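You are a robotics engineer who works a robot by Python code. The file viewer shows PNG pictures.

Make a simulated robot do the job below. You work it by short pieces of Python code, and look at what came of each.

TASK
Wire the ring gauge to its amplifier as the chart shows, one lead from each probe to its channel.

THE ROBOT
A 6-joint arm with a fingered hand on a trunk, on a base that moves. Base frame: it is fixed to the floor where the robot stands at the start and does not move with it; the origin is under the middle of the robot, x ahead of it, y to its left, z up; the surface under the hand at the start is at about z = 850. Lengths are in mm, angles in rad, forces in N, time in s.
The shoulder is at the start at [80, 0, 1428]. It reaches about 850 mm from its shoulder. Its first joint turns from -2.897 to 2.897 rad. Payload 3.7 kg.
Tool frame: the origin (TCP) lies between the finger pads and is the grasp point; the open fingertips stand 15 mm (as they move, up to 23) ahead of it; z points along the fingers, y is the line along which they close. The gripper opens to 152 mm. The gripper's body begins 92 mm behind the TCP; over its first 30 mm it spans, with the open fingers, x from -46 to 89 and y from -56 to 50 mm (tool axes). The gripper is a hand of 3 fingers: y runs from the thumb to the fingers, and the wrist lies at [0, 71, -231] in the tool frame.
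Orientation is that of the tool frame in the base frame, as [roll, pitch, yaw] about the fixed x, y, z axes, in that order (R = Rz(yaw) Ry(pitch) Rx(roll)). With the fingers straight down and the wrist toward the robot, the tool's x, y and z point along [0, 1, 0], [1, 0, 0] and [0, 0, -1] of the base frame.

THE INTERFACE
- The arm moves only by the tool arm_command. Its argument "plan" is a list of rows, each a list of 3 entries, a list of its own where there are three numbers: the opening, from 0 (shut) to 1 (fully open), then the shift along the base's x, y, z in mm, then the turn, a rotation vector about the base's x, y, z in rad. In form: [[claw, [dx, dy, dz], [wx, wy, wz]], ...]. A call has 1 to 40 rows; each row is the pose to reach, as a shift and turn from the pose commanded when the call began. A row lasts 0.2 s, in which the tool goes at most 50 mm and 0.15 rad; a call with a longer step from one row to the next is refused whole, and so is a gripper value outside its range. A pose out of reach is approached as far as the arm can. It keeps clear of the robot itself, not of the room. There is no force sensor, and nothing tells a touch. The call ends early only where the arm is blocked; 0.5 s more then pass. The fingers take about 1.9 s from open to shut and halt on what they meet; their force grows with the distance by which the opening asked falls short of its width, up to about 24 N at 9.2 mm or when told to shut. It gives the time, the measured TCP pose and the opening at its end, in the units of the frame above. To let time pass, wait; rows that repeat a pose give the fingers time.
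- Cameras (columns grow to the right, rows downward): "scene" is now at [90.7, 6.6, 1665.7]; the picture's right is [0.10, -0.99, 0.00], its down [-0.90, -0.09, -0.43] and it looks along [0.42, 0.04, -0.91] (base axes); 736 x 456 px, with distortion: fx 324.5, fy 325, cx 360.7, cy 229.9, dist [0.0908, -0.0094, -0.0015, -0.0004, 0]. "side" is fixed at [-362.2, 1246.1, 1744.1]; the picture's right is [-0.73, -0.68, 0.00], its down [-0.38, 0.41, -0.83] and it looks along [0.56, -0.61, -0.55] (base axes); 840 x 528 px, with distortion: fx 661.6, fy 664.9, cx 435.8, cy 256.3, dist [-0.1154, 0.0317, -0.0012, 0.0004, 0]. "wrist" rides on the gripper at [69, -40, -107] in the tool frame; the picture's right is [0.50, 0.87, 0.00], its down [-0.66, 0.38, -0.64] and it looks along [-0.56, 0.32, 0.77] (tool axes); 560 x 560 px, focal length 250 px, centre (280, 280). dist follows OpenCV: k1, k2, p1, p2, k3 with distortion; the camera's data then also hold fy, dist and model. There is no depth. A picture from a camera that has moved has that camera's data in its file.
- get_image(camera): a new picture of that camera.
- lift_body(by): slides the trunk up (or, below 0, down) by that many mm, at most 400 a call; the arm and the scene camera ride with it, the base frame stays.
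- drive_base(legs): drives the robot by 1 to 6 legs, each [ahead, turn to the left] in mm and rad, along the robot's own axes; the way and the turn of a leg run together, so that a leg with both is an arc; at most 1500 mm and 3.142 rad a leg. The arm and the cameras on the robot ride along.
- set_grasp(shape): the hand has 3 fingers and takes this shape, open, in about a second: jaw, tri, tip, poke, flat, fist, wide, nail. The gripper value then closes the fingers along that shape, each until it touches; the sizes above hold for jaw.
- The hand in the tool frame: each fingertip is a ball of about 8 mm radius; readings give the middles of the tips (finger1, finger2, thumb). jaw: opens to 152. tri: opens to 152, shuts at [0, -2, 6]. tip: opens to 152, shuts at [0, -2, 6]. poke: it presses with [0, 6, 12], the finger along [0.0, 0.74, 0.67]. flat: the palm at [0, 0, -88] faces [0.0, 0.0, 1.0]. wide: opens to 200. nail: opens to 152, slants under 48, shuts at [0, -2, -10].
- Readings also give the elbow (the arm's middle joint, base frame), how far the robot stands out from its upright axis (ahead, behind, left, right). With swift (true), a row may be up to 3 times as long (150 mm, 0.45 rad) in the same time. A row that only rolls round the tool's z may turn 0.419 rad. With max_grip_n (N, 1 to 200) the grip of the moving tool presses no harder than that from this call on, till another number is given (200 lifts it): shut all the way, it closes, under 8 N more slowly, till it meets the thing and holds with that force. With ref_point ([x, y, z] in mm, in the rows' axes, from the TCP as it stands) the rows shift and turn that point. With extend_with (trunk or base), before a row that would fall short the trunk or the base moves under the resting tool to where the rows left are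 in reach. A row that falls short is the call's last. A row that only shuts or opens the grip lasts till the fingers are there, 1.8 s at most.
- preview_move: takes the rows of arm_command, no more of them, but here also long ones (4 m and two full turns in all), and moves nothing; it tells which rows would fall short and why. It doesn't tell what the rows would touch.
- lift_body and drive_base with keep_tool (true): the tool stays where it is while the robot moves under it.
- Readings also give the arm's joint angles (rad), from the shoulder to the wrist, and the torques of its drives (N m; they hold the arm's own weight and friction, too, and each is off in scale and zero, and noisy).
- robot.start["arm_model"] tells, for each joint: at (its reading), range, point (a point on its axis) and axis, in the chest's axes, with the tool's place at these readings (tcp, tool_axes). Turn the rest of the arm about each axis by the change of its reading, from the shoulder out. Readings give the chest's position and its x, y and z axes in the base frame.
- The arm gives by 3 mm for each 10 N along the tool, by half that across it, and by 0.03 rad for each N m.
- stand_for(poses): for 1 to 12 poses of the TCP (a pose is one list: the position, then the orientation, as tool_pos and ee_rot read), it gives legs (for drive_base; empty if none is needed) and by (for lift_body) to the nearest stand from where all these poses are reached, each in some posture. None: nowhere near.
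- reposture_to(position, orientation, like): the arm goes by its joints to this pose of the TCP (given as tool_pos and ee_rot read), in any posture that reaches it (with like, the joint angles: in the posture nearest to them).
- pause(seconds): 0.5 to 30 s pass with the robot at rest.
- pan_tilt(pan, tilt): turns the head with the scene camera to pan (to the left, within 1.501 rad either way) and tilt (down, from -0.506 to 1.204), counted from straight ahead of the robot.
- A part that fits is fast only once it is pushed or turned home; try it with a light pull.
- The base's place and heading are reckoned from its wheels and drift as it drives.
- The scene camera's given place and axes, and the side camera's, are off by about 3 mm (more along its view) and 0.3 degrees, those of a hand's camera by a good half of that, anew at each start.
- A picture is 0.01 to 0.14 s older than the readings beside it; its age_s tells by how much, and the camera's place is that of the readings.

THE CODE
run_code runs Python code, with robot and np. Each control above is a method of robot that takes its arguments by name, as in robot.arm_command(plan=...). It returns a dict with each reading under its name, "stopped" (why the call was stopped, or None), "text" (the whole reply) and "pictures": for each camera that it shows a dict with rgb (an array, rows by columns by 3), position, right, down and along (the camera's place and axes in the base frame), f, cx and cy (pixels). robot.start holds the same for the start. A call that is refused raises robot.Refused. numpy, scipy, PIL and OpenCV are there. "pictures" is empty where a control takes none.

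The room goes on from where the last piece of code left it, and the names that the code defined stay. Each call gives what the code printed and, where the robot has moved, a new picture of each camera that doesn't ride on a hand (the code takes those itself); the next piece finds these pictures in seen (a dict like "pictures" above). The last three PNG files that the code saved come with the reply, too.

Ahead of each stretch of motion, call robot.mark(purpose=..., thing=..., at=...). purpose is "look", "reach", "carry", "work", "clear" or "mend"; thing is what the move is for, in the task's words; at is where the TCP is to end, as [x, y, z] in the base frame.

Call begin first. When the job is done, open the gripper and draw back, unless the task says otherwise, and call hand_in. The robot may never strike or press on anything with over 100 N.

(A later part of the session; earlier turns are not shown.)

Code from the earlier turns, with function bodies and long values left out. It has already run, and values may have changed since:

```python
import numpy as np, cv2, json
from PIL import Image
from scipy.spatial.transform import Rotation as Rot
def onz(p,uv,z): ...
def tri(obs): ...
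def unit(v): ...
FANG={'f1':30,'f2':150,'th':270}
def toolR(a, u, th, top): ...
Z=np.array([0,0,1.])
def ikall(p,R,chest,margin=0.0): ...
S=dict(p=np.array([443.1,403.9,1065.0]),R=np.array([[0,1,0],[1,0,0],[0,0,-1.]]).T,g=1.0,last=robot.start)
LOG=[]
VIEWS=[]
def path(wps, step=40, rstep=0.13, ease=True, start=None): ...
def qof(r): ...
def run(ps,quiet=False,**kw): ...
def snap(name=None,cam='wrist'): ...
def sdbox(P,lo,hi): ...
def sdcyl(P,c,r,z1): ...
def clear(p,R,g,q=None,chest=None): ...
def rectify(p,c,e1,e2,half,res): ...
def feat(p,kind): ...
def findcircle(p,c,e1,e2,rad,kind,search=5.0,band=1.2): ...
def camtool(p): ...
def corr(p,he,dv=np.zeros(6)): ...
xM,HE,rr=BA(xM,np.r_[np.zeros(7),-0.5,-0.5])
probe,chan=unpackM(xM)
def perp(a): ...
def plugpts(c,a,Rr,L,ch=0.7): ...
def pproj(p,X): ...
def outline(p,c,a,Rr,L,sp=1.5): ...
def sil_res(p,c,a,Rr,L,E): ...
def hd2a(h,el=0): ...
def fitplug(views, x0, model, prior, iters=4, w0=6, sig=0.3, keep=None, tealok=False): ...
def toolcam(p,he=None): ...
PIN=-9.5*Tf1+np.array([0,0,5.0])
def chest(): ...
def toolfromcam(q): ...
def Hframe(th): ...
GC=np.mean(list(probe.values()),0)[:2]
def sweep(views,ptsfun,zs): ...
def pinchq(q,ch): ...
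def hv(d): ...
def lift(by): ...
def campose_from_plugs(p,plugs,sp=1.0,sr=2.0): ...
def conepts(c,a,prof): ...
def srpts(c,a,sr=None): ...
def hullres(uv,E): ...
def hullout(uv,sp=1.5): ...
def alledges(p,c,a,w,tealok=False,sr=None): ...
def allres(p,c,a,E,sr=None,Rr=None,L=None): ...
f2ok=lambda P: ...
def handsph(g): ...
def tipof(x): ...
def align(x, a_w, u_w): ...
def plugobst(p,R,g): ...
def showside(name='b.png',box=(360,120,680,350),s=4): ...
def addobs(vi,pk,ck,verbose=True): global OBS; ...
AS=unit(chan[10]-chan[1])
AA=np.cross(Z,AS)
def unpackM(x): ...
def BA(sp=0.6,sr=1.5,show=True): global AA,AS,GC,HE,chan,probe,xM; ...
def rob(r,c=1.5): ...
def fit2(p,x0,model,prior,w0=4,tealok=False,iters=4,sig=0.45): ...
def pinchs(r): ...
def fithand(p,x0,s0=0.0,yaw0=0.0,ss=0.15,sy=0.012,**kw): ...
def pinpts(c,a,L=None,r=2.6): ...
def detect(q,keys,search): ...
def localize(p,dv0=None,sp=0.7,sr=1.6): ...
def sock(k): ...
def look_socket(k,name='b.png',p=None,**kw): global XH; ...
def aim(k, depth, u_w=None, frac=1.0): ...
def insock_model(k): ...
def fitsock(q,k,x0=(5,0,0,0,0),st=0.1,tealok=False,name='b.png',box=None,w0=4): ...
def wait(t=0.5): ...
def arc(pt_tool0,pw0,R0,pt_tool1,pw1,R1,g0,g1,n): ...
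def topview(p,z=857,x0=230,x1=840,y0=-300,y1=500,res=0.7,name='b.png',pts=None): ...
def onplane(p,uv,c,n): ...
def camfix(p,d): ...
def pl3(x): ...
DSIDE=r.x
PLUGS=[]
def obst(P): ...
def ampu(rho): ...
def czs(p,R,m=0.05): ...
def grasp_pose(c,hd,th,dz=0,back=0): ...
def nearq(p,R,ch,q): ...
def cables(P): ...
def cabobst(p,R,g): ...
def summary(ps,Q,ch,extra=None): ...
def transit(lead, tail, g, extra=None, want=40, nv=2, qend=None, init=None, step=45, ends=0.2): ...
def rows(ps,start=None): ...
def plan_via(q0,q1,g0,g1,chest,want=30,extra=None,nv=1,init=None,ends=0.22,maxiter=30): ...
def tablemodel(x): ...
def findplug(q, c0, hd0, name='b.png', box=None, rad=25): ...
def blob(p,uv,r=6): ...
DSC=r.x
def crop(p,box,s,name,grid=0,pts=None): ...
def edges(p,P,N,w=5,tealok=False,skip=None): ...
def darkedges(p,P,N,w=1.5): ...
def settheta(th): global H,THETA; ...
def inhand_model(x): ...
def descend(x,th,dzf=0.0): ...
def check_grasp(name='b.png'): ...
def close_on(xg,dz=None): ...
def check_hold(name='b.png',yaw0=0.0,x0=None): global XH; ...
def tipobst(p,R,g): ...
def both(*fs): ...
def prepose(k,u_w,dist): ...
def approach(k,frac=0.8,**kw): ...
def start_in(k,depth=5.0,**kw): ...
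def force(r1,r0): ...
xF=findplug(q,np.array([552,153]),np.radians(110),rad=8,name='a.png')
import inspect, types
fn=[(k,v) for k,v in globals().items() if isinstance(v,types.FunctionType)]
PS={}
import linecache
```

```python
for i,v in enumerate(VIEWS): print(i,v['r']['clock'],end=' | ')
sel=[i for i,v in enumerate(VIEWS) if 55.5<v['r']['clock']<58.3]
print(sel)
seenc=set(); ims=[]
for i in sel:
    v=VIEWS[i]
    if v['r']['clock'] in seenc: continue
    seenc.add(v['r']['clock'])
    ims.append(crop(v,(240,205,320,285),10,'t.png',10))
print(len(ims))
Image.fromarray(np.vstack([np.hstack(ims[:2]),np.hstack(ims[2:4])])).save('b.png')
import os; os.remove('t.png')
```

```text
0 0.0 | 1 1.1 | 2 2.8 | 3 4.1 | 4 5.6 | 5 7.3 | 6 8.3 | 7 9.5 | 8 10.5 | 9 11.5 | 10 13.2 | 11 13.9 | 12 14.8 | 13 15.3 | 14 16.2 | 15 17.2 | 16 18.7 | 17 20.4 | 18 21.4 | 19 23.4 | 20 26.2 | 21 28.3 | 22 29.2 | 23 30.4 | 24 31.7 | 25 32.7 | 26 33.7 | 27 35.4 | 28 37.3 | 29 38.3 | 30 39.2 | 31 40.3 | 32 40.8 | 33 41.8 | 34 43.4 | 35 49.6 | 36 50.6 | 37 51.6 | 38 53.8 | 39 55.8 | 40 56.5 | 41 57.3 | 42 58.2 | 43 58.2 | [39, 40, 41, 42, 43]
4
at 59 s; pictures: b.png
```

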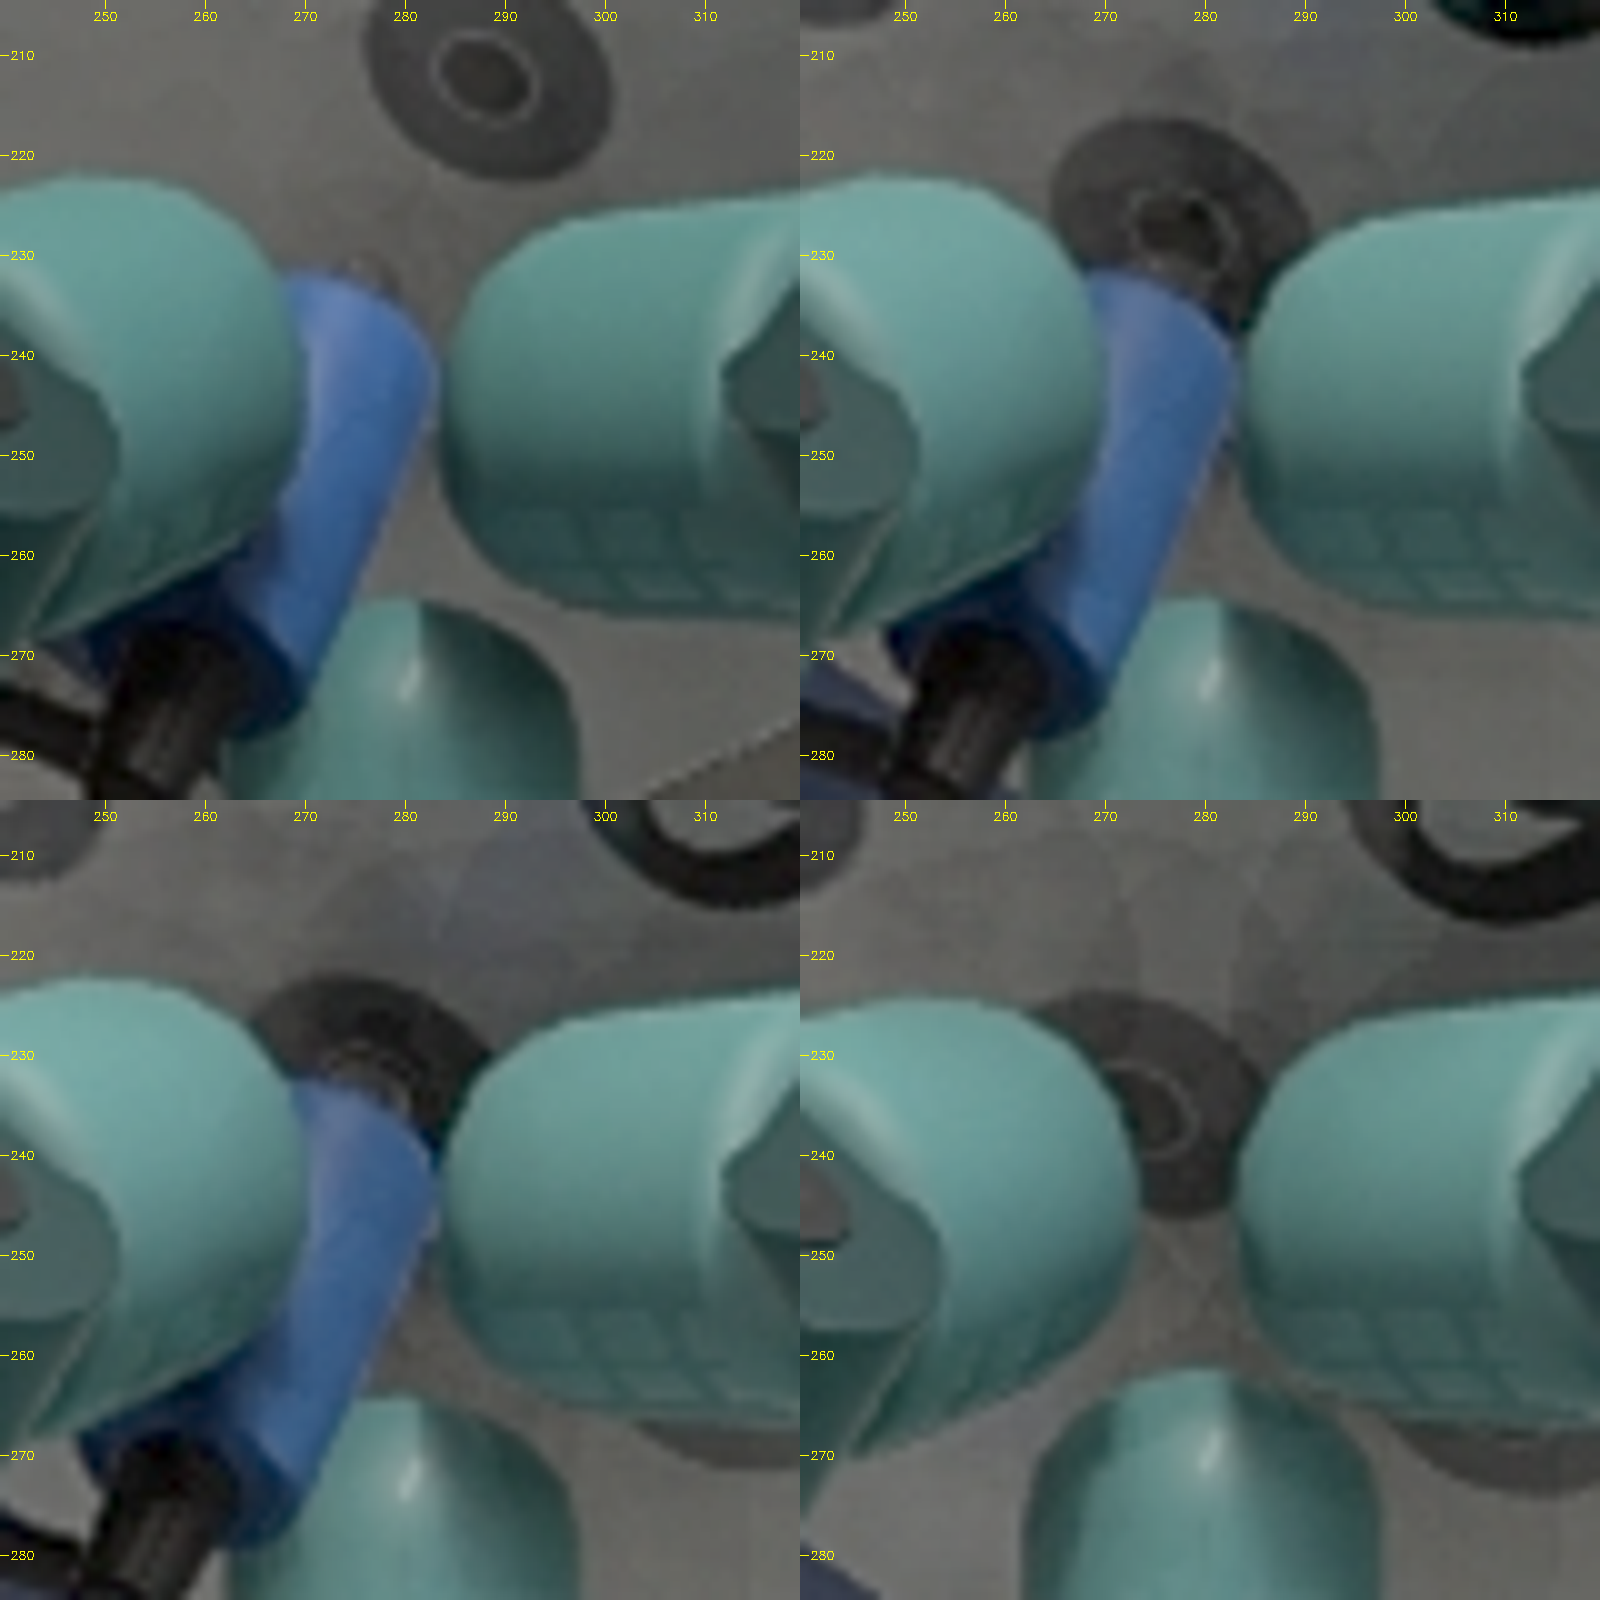

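```python
q43=localize(VIEWS[43])
crop(VIEWS[43],(380,90,470,310),6,'a.png',10)
Image.fromarray(np.vstack([np.hstack([VIEWS[35]['rgb'],VIEWS[36]['rgb'],VIEWS[38]['rgb']]),np.hstack([VIEWS[39]['rgb'],VIEWS[40]['rgb'],VIEWS[3]['rgb']])])).save('b.png')
sc=camfix(PS['scene'],DSC); sd=camfix(PS['side'],DSIDE)
for a,b in [((466,392),(789,560)),((385,545),(920,668))]:
    print(tri([(sc,np.array(a)/2-0.25),(sd,np.array(b)/2-0.25)]))
print(onz(sc,np.array((617,462))/2,866),onz(sd,np.array((1086,580))/2,866))
topview(sd,z=857,x0=230,x1=700,y0=0,y1=500,res=0.5,name='c.png');
```

```text
loc [5, 6, 7, 8] dv [-1.6  -0.31 -1.05 -0.63  1.51  0.82] maxres 0.18
(array([530.4 , 410.12, 866.42]), [array([-0.1, -0.4]), array([0.38, 0.33])])
(array([300.38, 449.99, 864.89]), [array([-0.02, -0.12]), array([0.13, 0.08])])
[[443.45 179.79 866.  ]] [[260.27 212.43 866.  ]]
at 59 s; pictures: a.png, b.png, c.png
```

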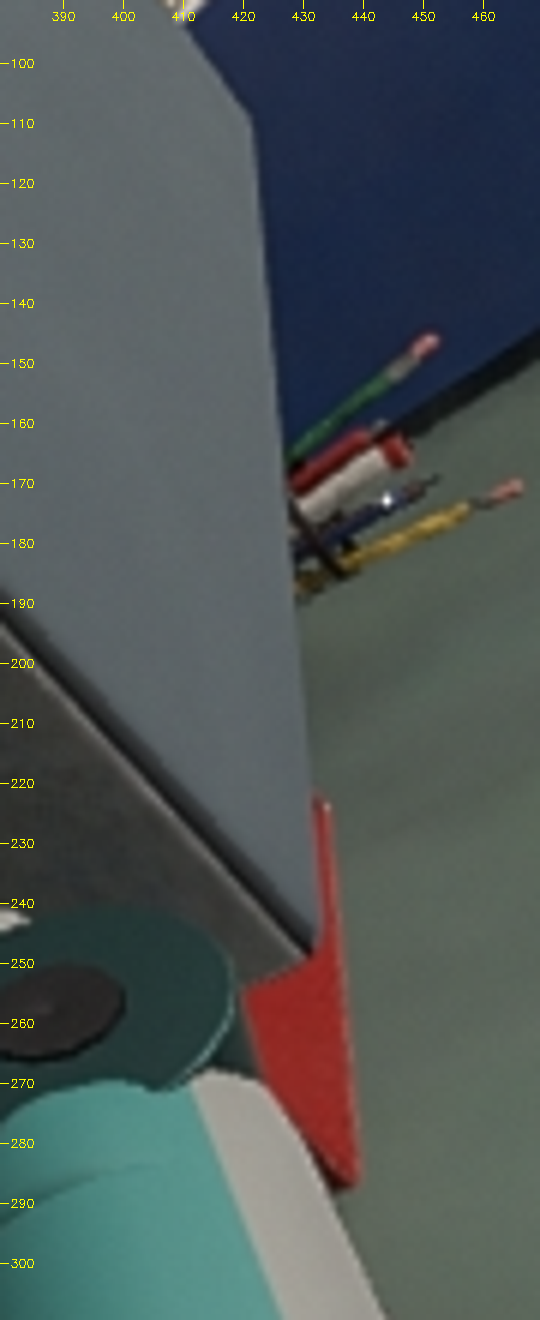

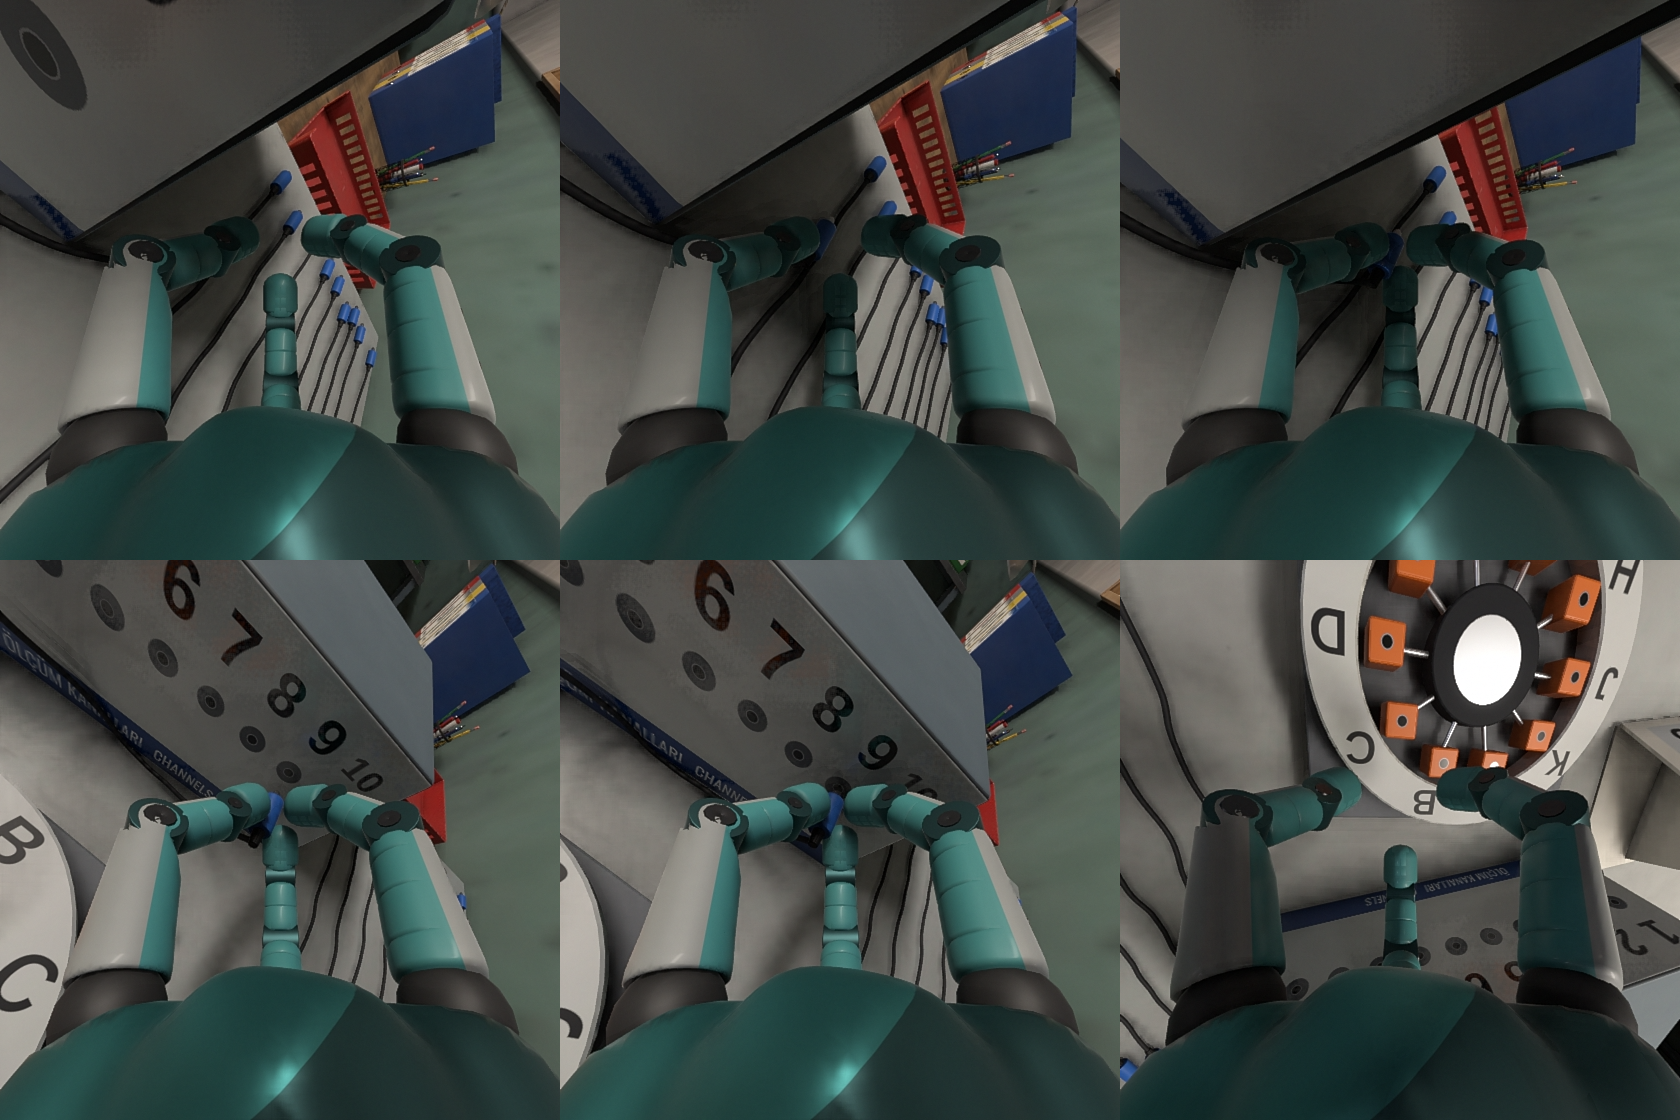

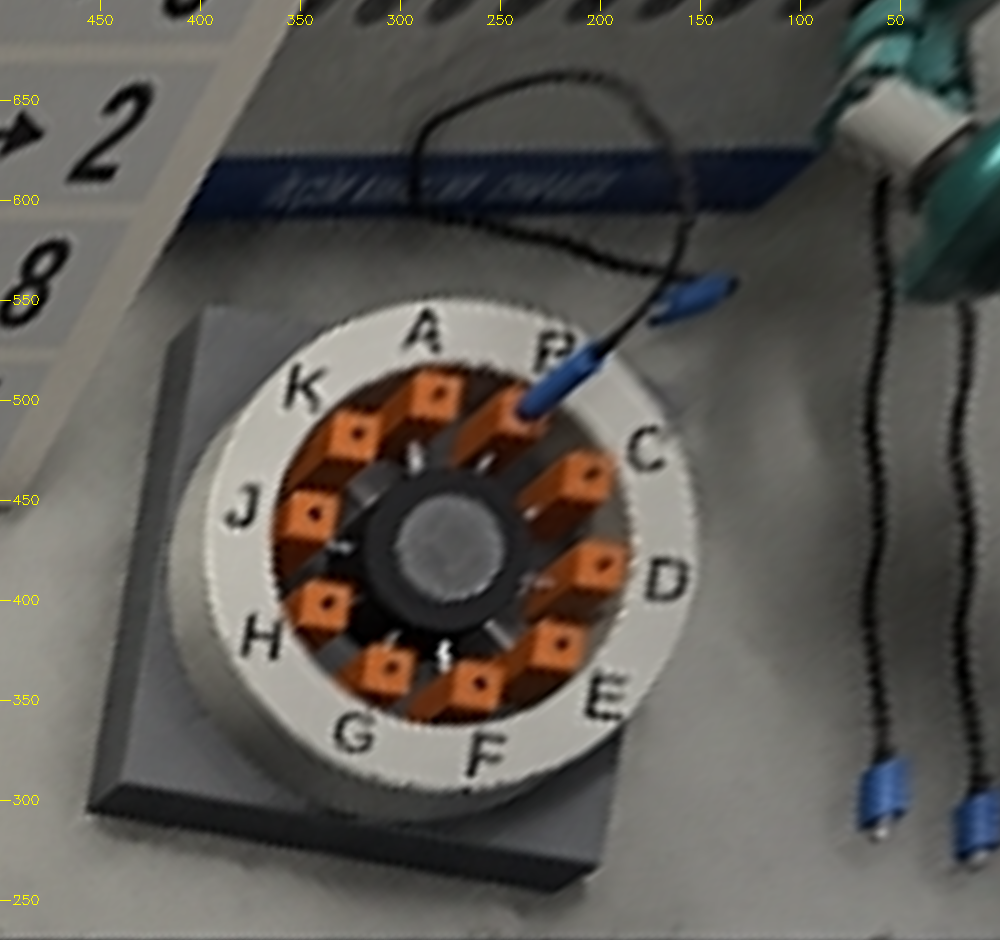

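```python
q39=localize(VIEWS[39]); q40=localize(VIEWS[40])
ims=[crop(VIEWS[39],(410,200,450,240),16,'a.png',5),crop(VIEWS[43],(410,225,450,265),16,'a.png',5)]
ims2=[crop(VIEWS[39],(410,80,450,120),16,'a.png',5),crop(VIEWS[43],(400,90,440,130),16,'a.png',5)]
Image.fromarray(np.vstack([np.hstack(ims),np.hstack(ims2)])).save('a.png')
print(q39['position'],q43['position'],chan[10],chan[1],AA.tolist(),AS.tolist())
print(onplane(q43,np.array([431.5,249]),chan[10],AA),onplane(q43,np.array([433.3,246.5]),chan[10]+AA*1,AA))
for v in (35,36,38): print(corr(VIEWS[v],HE)['position'])
```

```text
loc [5, 6, 7, 8, 9] dv [-0.68 -0.19 -0.5  -0.57  0.75  0.62] maxres 0.13
  loc [5, 6, 7, 8] dv [-1.26 -0.08 -0.46 -0.79  1.    1.32] maxres 0.18
[ 463.96  208.92 1057.04] [ 487.05  209.7  1052.67] [599.14 144.66 944.36] [594.49 432.63 944.36] [0.9998695030522747, 0.016154778426128127, -0.0] [0.016154778426128127, -0.9998695030522747, 0.0]
[[ 599.59  116.64 1008.11]] [[ 600.59  116.89 1009.2 ]]
[ 559.55  118.39 1007.77]
[559.05 118.28 967.06]
[568.75 119.77 968.17]
at 59 s; pictures: a.png
```

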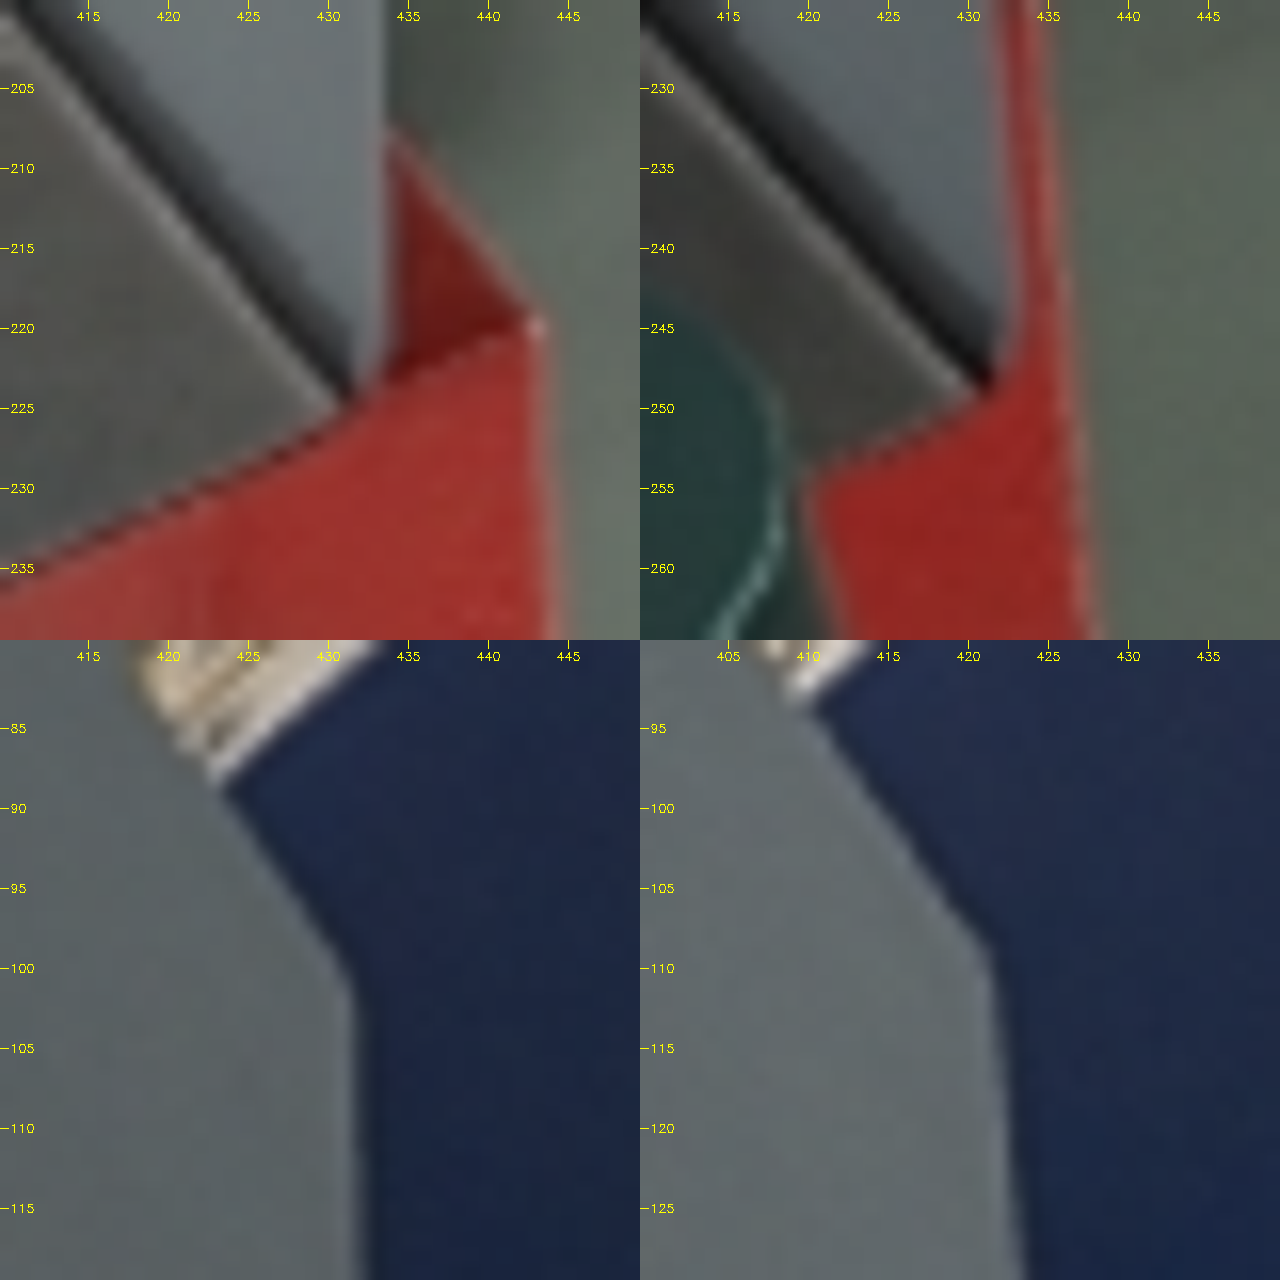

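```python
EDGE=chan[10]+AS*28.0; EDGE[2]=1010.2
PB=hv(-9.9+0)[:2] if False else None
def obst(P):
    n=unit([-0.866,0,0.5]); e=np.array([0.5,0,0.866]); Q=P-[452,491,850]
    C=np.c_[Q@n,Q[:,1],Q@e]; Qa=P-chan[10]; A=np.c_[Qa@AA,-(Qa@AS),P[:,2]]
    an=np.radians(-9.8); Qg=P-GC[:3] if len(GC)==3 else P-np.r_[GC,0]; G=np.c_[Qg[:,0]*np.cos(an)+Qg[:,1]*np.sin(an),-Qg[:,0]*np.sin(an)+Qg[:,1]*np.cos(an),P[:,2]]
    o=dict(table=sdbox(P,np.array([232,-298,800]),np.array([835,910,850.3])),amp=sdbox(A,np.array([0,-28,850]),np.array([180,316,1010.2])),
      gauge=np.minimum(sdcyl(P,GC,117,895.5),sdbox(G,np.array([-119,-120,850]),np.array([119,120,866]))),chart=sdbox(C,np.array([-150,0,0]),np.array([0,420,315])),wall=P[:,1]+338,
      basket=sdbox(P,np.array([860,-290,800]),np.array([1100,20,920])))
    if PLUGS:
        d=[]
        for k in PLUGS:
            c,ax=sock(k); Q=P-c; s=-(Q@ax); rad=np.linalg.norm(Q+s[:,None]*ax,axis=1)
            for L,rr_ in ((25.5,6.8),(34,3.8)):
                D=np.c_[rad-rr_,s-L]; d.append(np.linalg.norm(np.maximum(D,0),axis=1)+np.minimum(D.max(1),0))
        o['plugs']=np.min(d,0)
    return o
print(GC,xF,FANG)
def pinpt(top):
    d=np.radians(FANG[top]); return np.array([-9.5*np.cos(d),-9.5*np.sin(d),5.0])
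print(pinpt('f1'))
for top in ('f1','thumb'):
  for th in (30,40,55,70):
    for sk in (0,-10,-15,-20,-25,-30):
        hd=xF[2]+np.radians(sk); a=hd2a(hd); R=toolR(a,Z,th,top); p=np.r_[xF[:2],860]-hd2a(xF[2])*3-R@pinpt(top)
        c=clear(p,R,0.18); c.pop('table')
        z=czs(p,R,0.03)
        if z and min(c.values())>-3: print(top,th,sk,{k:round(v) for k,v in c.items() if v<30},z)
```

```text
[396.3 313. ] [552.56 156.38   1.87] {'f1': 30, 'f2': 150, 'th': 270}
[-8.23 -4.75  5.  ]
f1 30 -20 {'amp': -1} (1310, 1320)
f1 30 -25 {'amp': 2} (1330, 1340)
f1 30 -30 {'amp': 6, 'gauge': 29} (1330, 1370)
f1 40 -20 {'amp': -1} (1340, 1340)
f1 40 -25 {'amp': 2} (1350, 1370)
f1 40 -30 {'amp': 6, 'gauge': 29} (1350, 1390)
f1 55 -25 {'amp': 0} (1370, 1380)
f1 55 -30 {'amp': 4, 'gauge': 28} (1370, 1400)
f1 70 -30 {'amp': -1, 'gauge': 27} (1370, 1380)
Traceback (most recent call last):
  File "code84", line 26, in <module>
    hd=xF[2]+np.radians(sk); a=hd2a(hd); R=toolR(a,Z,th,top); p=np.r_[xF[:2],860]-hd2a(xF[2])*3-R@pinpt(top)
                                           ~~~~~^^^^^^^^^^^^
  File "code5", line 36, in toolR
    return B@Rot.from_euler('z',-FANG[top],degrees=True).as_matrix()
                                 ~~~~^^^^^
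KeyError: 'thumb'
at 59 s; pictures: none, as the robot has not moved
```

```python
for top in ('th','f1'):
  for th in (35,50,70,90,110):
    for ro in (0,-10):
      for sk in (10,0,-10,-15,-20,-25,-30):
        hd=xF[2]+np.radians(sk); a=hd2a(hd); sL=np.cross(Z,a); u=np.cos(np.radians(ro))*Z-np.sin(np.radians(ro))*sL
        R=toolR(a,u,th,top); p=np.r_[xF[:2],860+abs(ro)*0.27]-hd2a(xF[2])*3-R@pinpt(top)
        c=clear(p,R,0.18); c.pop('table')
        if min(c.values())<1: continue
        z=czs(p,R,0.03)
        if z: print(top,th,ro,sk,{k:round(v) for k,v in c.items() if v<30},z)
print('third finger at the rear, hand upright')
for top in ('th','f1','f2'):
  for sk in (0,10,15,20,25):
    for ro in (0,-8):
        hd=xF[2]+np.radians(sk)+np.pi; a=hd2a(hd); sL=-np.cross(Z,a); u=np.cos(np.radians(ro))*Z-np.sin(np.radians(ro))*sL
        R=toolR(a,u,90,top); p=np.r_[xF[:2],860+abs(ro)*0.27]+hd2a(xF[2])*3-R@pinpt(top)
        c=clear(p,R,0.18); c.pop('table')
        if min(c.values())<0: continue
        print(top,ro,sk,{k:round(v) for k,v in c.items() if v<30},czs(p,R,0.03))
```

```text
th 35 0 -25 {'amp': 2} (1000, 1350)
th 35 0 -30 {'amp': 6, 'gauge': 29} (1000, 1370)
th 35 -10 -25 {'amp': 4} (1000, 1370)
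th 35 -10 -30 {'amp': 8, 'gauge': 29} (1000, 1390)
th 110 -10 10 {'amp': 3, 'gauge': 14} (1260, 1470)
f1 35 0 -25 {'amp': 2} (1340, 1350)
f1 35 0 -30 {'amp': 6, 'gauge': 29} (1340, 1380)
f1 35 -10 -25 {'amp': 4} (1340, 1410)
f1 35 -10 -30 {'amp': 8, 'gauge': 29} (1340, 1430)
f1 50 0 -25 {'amp': 2} (1360, 1380)
f1 50 0 -30 {'amp': 5, 'gauge': 29} (1370, 1400)
f1 50 -10 -25 {'amp': 5} (1370, 1440)
f1 50 -10 -30 {'amp': 8, 'gauge': 28} (1370, 1460)
f1 70 -10 -25 {'amp': 2, 'gauge': 28} (1390, 1450)
f1 70 -10 -30 {'amp': 5, 'gauge': 26} (1390, 1450)
f1 90 -10 -25 {'amp': 1, 'gauge': 25} (1380, 1390)
f1 90 -10 -30 {'amp': 3, 'gauge': 23} (1370, 1380)
f1 110 -10 10 {'amp': 3, 'gauge': 14} (1370, 1390)
third finger at the rear, hand upright
th -8 0 {'amp': 4, 'gauge': 19} (1250, 1470)
th 0 10 {'amp': 2, 'gauge': 24} (1220, 1440)
th -8 10 {'amp': 9, 'gauge': 23} (1210, 1470)
th 0 15 {'amp': 6, 'gauge': 27} (1200, 1450)
th -8 15 {'amp': 12, 'gauge': 26} (1190, 1470)
th 0 20 {'amp': 1, 'gauge': 29} (1180, 1460)
th -8 20 {'amp': 7, 'gauge': 28} (1170, 1470)
th -8 25 {'amp': 2} (1150, 1470)
f2 -8 0 {'amp': 4, 'gauge': 19} (1380, 1400)
f2 -8 10 {'amp': 9, 'gauge': 23} (1380, 1390)
f2 -8 15 {'amp': 12, 'gauge': 26} (1380, 1380)
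f2 -8 20 {'amp': 7, 'gauge': 28} (1370, 1380)
f2 -8 25 {'amp': 2} (1370, 1370)
at 59 s; pictures: none, as the robot has not moved
```

```python
def pinch_pose(c,hd,th,dz=0):
    R=toolR(hd2a(hd),Z,th,'f1'); return np.r_[c[:2],859.8+dz]-R@PIN,R
hdS=xF[2]-np.radians(29)
pg,Rg=pinch_pose(xF,hdS,35)
print(clear(pg,Rg,0.22),czs(pg,Rg,0.03),czs(pg+[0,0,20],Rg,0.03))
DZ=1438.5-1362
pre=pg+[-4,0,20+DZ]
ps=transit([(S['p']+[-22,0,3],S['R'])],[(pre,Rg)],0.22,extra=cabobst,want=20,nv=1)
print([ (np.round(p).astype(int).tolist(),round(g,2)) for p,R,g in ps])
```

```text
{'table': np.float64(-4.366714902027752), 'amp': np.float64(4.118225556375867), 'gauge': np.float64(25.709859123423776), 'chart': np.float64(303.5293456092513), 'wall': np.float64(281.70576898545846), 'basket': np.float64(267.79561081502584), 'plugs': np.float64(123.13251101138616)} (1340, 1370) (1360, 1390)
rows 13 min clearance {'table': (54, 6), 'amp': (8, 12), 'gauge': (40, 5), 'plugs': (71, 2), 'cab': (49, 0)}
  path (552, 171, 959) (561, 174, 944) (563, 177, 932) (558, 176, 928) (548, 172, 935) (543, 168, 951) (548, 157, 966)
  q range [-0.27 -0.04  0.8   0.62 -1.98 -0.55] [ 0.04  0.66  1.57  1.02 -0.67  0.55]
   every row is in reach
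[([552, 171, 960], np.float64(0.1)), ([557, 172, 952], np.float64(0.11)), ([561, 174, 945], np.float64(0.13)), ([564, 176, 938], np.float64(0.14)), ([564, 178, 933], np.float64(0.16)), ([562, 178, 930], np.float64(0.17)), ([559, 177, 929], np.float64(0.19)), ([554, 175, 930], np.float64(0.2)), ([549, 172, 935], np.float64(0.21)), ([544, 170, 943], np.float64(0.22)), ([544, 169, 951], np.float64(0.22)), ([547, 162, 961], np.float64(0.22)), ([549, 158, 967], 0.22)]
at 59 s; pictures: scene, side
```

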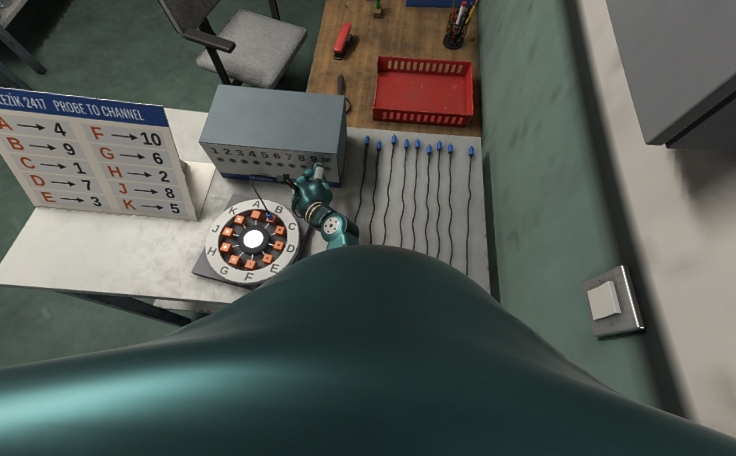

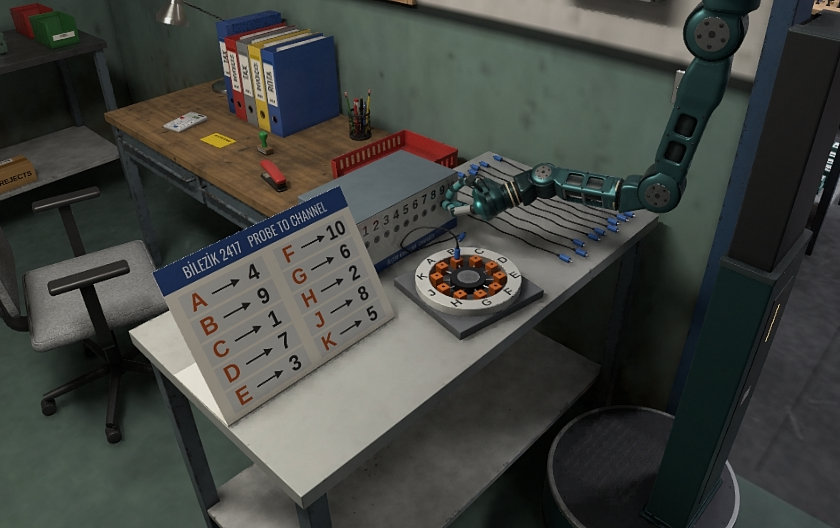

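```python
def slerpR(R0,R1,f): return Rot.from_rotvec(f*Rot.from_matrix(R1@R0.T).as_rotvec()).as_matrix()@R0
def cartcheck(ps,extra=None,ch=None):
    ch=chest() if ch is None else ch; q=qof(S['last']); Q=[]
    for p,R,g in ps:
        s=ikall(p,R,ch)
        if not s: print('no ik at row',len(Q),p); Q.append(q); continue
        qn=min(s,key=lambda x:np.abs(x-q).max())
        if np.abs(qn-q).max()>0.35: print('joint step',len(Q),np.abs(qn-q).max())
        q=qn; Q.append(q)
    summary(ps,np.array(Q),ch,extra); return np.array(Q)
pre=pg+[-4,0,16+DZ]
ps=path([(np.array([552,166,958.]),slerpR(S['R'],Rg,0.1),0.13),(np.array([543,159,958.]),slerpR(S['R'],Rg,0.6),0.22),(pre,Rg,0.22)],step=25,rstep=0.135)
Q=cartcheck(ps,cabobst)
if np.abs(Q[:,4]).max()<2.0:
    robot.mark(purpose='mend',thing='fallen plug of the lead from probe B',at=pg.tolist())
    r=run(ps)
    if not r['stopped']:
        lift(1362-r['chest position'][2])
        p=snap('a.png'); q=localize(p); x1=findplug(q,xF,xF[2],rad=8)
```

```text
rows 12 min clearance {'table': (75, 0), 'amp': (8, 11), 'gauge': (63, 2), 'plugs': (80, 1), 'cab': (54, 0)}
  path (562, 168, 957) (549, 164, 958) (546, 161, 958) (543, 159, 958) (545, 158, 960) (548, 157, 962)
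  q range [-0.21 -0.01  0.78  0.61 -1.96 -0.57] [ 0.08  0.67  1.55  1.09 -0.78  0.44]
t 61.4 tcp [547.8 156.8 963.3] err [-1.04 -0.9   0.35] rot mrad [-2.74  1.18 -0.05] gap 33.1 q [ 0.04  0.67  0.78  0.61 -1.97 -0.56] chest 1438.5 stopped None
lift 63.0 [548.6, 156.2, 887.6] err [-0.24 -1.5   1.15] [-0.9, -0.2, 1360.7] None
  loc [1, 2, 3, 4, 5, 6, 7] dv [-0.79  0.27  0.2  -1.47 -0.01  1.19] maxres 0.16
  plug [550.67 156.01] hd 106.8 (70, 18) 0.213 | free fit [548.59 154.82 859.95] [114.87   8.76] sd z 0.8
at 63 s; pictures: scene, side, a.png, b.png
```

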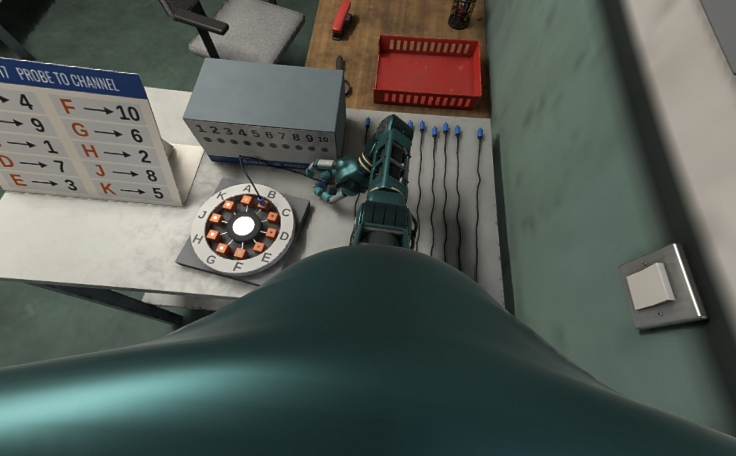

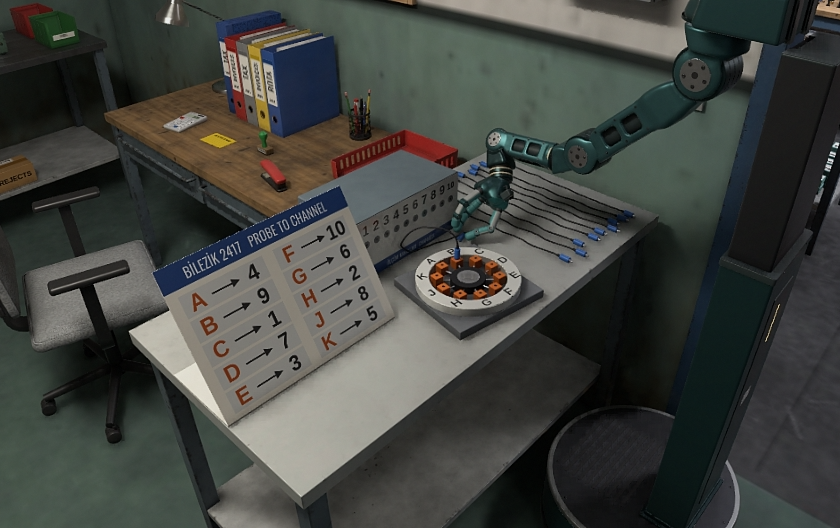

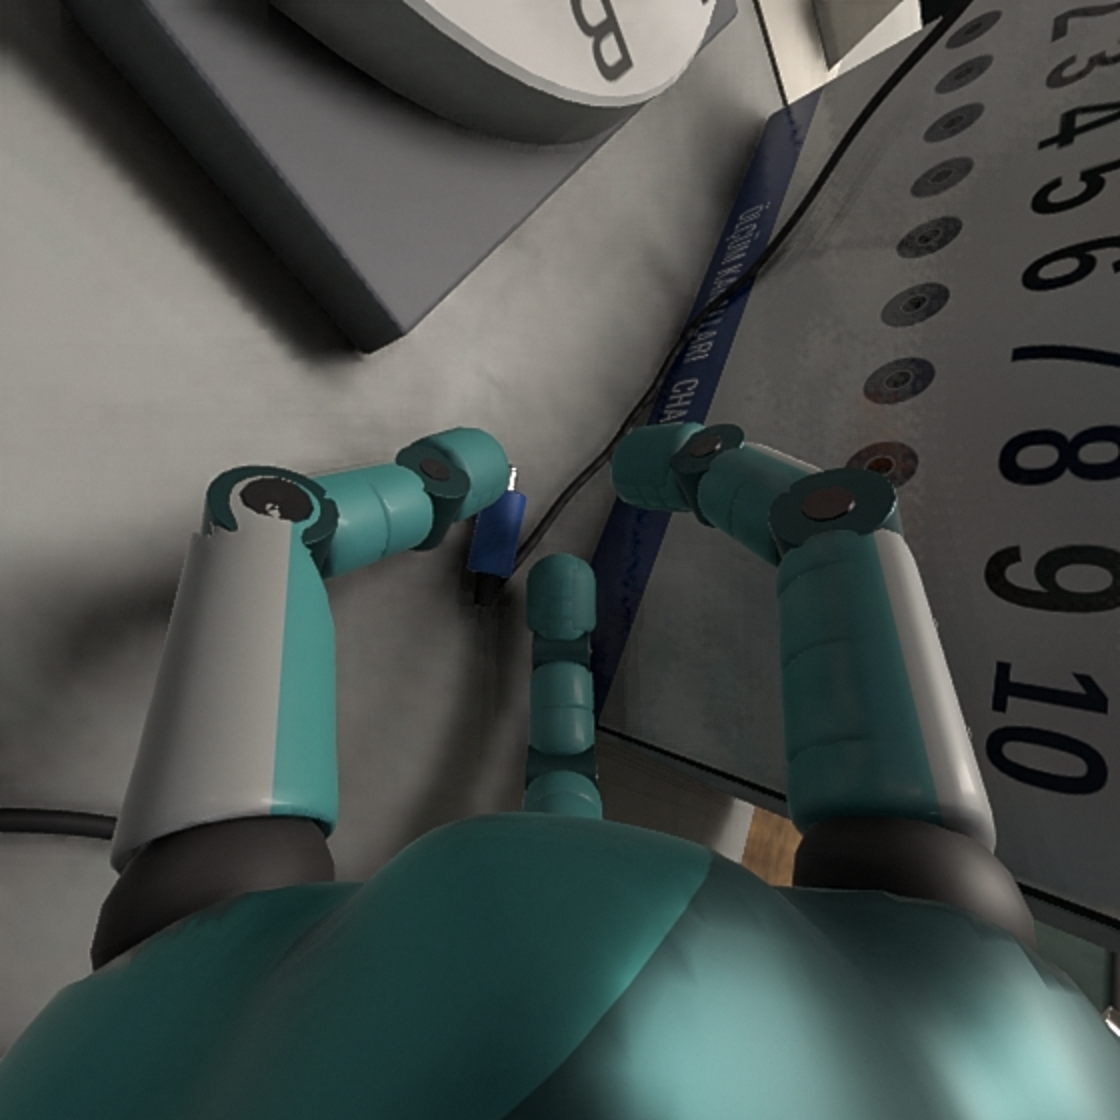

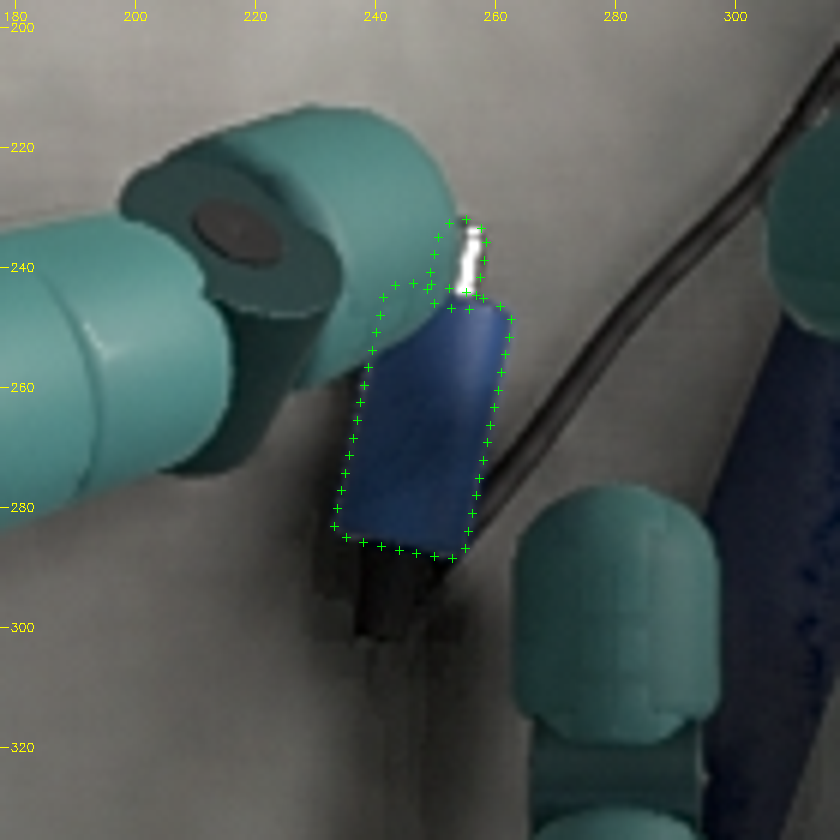

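```python
qn=q
A=np.array([(455,672),(430,645),(400,615),(378,590),(280,478),(200,410),(120,335),(60,275),(5,228)])/2
B=np.array([(500,590),(520,563),(562,501),(605,455),(645,400),(700,320),(760,258),(820,180),(880,95),(945,15),(970,0)])/2
from scipy.interpolate import interp1d
Bs=interp1d(np.arange(len(B)),B,axis=0)(np.linspace(0,len(B)-1,200))
for a in A:
    best=min((tri([(q43,a),(qn,b)]) for b in Bs),key=lambda t:np.abs(np.array(t[1])).sum())
    print(a,best[0],np.abs(np.array(best[1])).sum().round(2))
c,a=tablemodel(x1); print(c-a*13.15,c-a*21)
```

```text
[227.5 336. ] [557.83 148.99 865.16] 0.13
[215.  322.5] [563.93 161.99 860.15] 0.13
[200.  307.5] [569.47 178.03 856.67] 0.1
[189. 295.] [573.78 190.69 856.19] 0.1
[140. 239.] [597.17 246.97 845.13] 0.36
[100. 205.] [596.25 280.22 856.22] 0.23
[ 60.  167.5] [595.26 307.26 869.5 ] 0.07
[ 30.  137.5] [591.02 320.05 885.36] 0.34
[  2.5 114. ] [589.34 331.64 891.91] 0.35
[554.48 143.43 857.  ] [556.76 135.91 857.  ]
at 63 s; pictures: none, as the robot has not moved
```

```python
tp,tR=toolfromcam(qn); off=tp-S['p']; print(off,Rot.from_matrix(tR@S['R'].T).as_rotvec()*1000)
pg,Rg=pinch_pose(x1[:2]+hd2a(x1[2])[:2]*1.0,hdS,35)
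pc=pg-off*np.array([0.7,0.7,0.5])
ps=[(pc+[0,0,7],Rg,0.22),(pc,Rg,0.22),(pc+[0,0,-0.8],Rg,0.16),(pc+[0,0,-0.8],Rg,0.12),(pc+[0,0,-0.8],Rg,0.12),(pc+[0,0,-0.8],Rg,0.12),(pc+[-1,0,4],Rg,0.12),(pc+[-4,-2,14],Rg,0.12)]
Q=cartcheck(ps); print(Q[:,4])
r=run(ps,max_grip_n=6); print(r['fingertips'])
p=snap('a.png'); crop(p,(200,190,340,330),6,'b.png',20);
```

```text
[-0.55 -1.95  0.39] [-3.78 -0.82 -0.33]
rows 8 min clearance {'table': (-5, 1), 'amp': (6, 0), 'gauge': (23, 1)}
  path (551, 159, 877) (551, 159, 869) (551, 159, 869) (550, 159, 874)
  q range [ 0.04  0.66  0.63  0.59 -1.96 -0.63] [ 0.04  0.71  0.79  0.61 -1.87 -0.56]
[-1.91 -1.88 -1.87 -1.87 -1.87 -1.87 -1.9  -1.96]
t 65.8 tcp [545.1 156.  886. ] err [-1.95 -1.66  1.75] rot mrad [-3.05  3.5  -0.93] gap 18.6 q [ 0.04  0.65  0.81  0.61 -1.98 -0.55] chest 1360.7 stopped None
[[14.2, 8.3, 6.1], [-14.4, 8.2, 6.0], [0.2, -16.9, 6.3]]
at 66 s; pictures: scene, side, a.png, b.png
```

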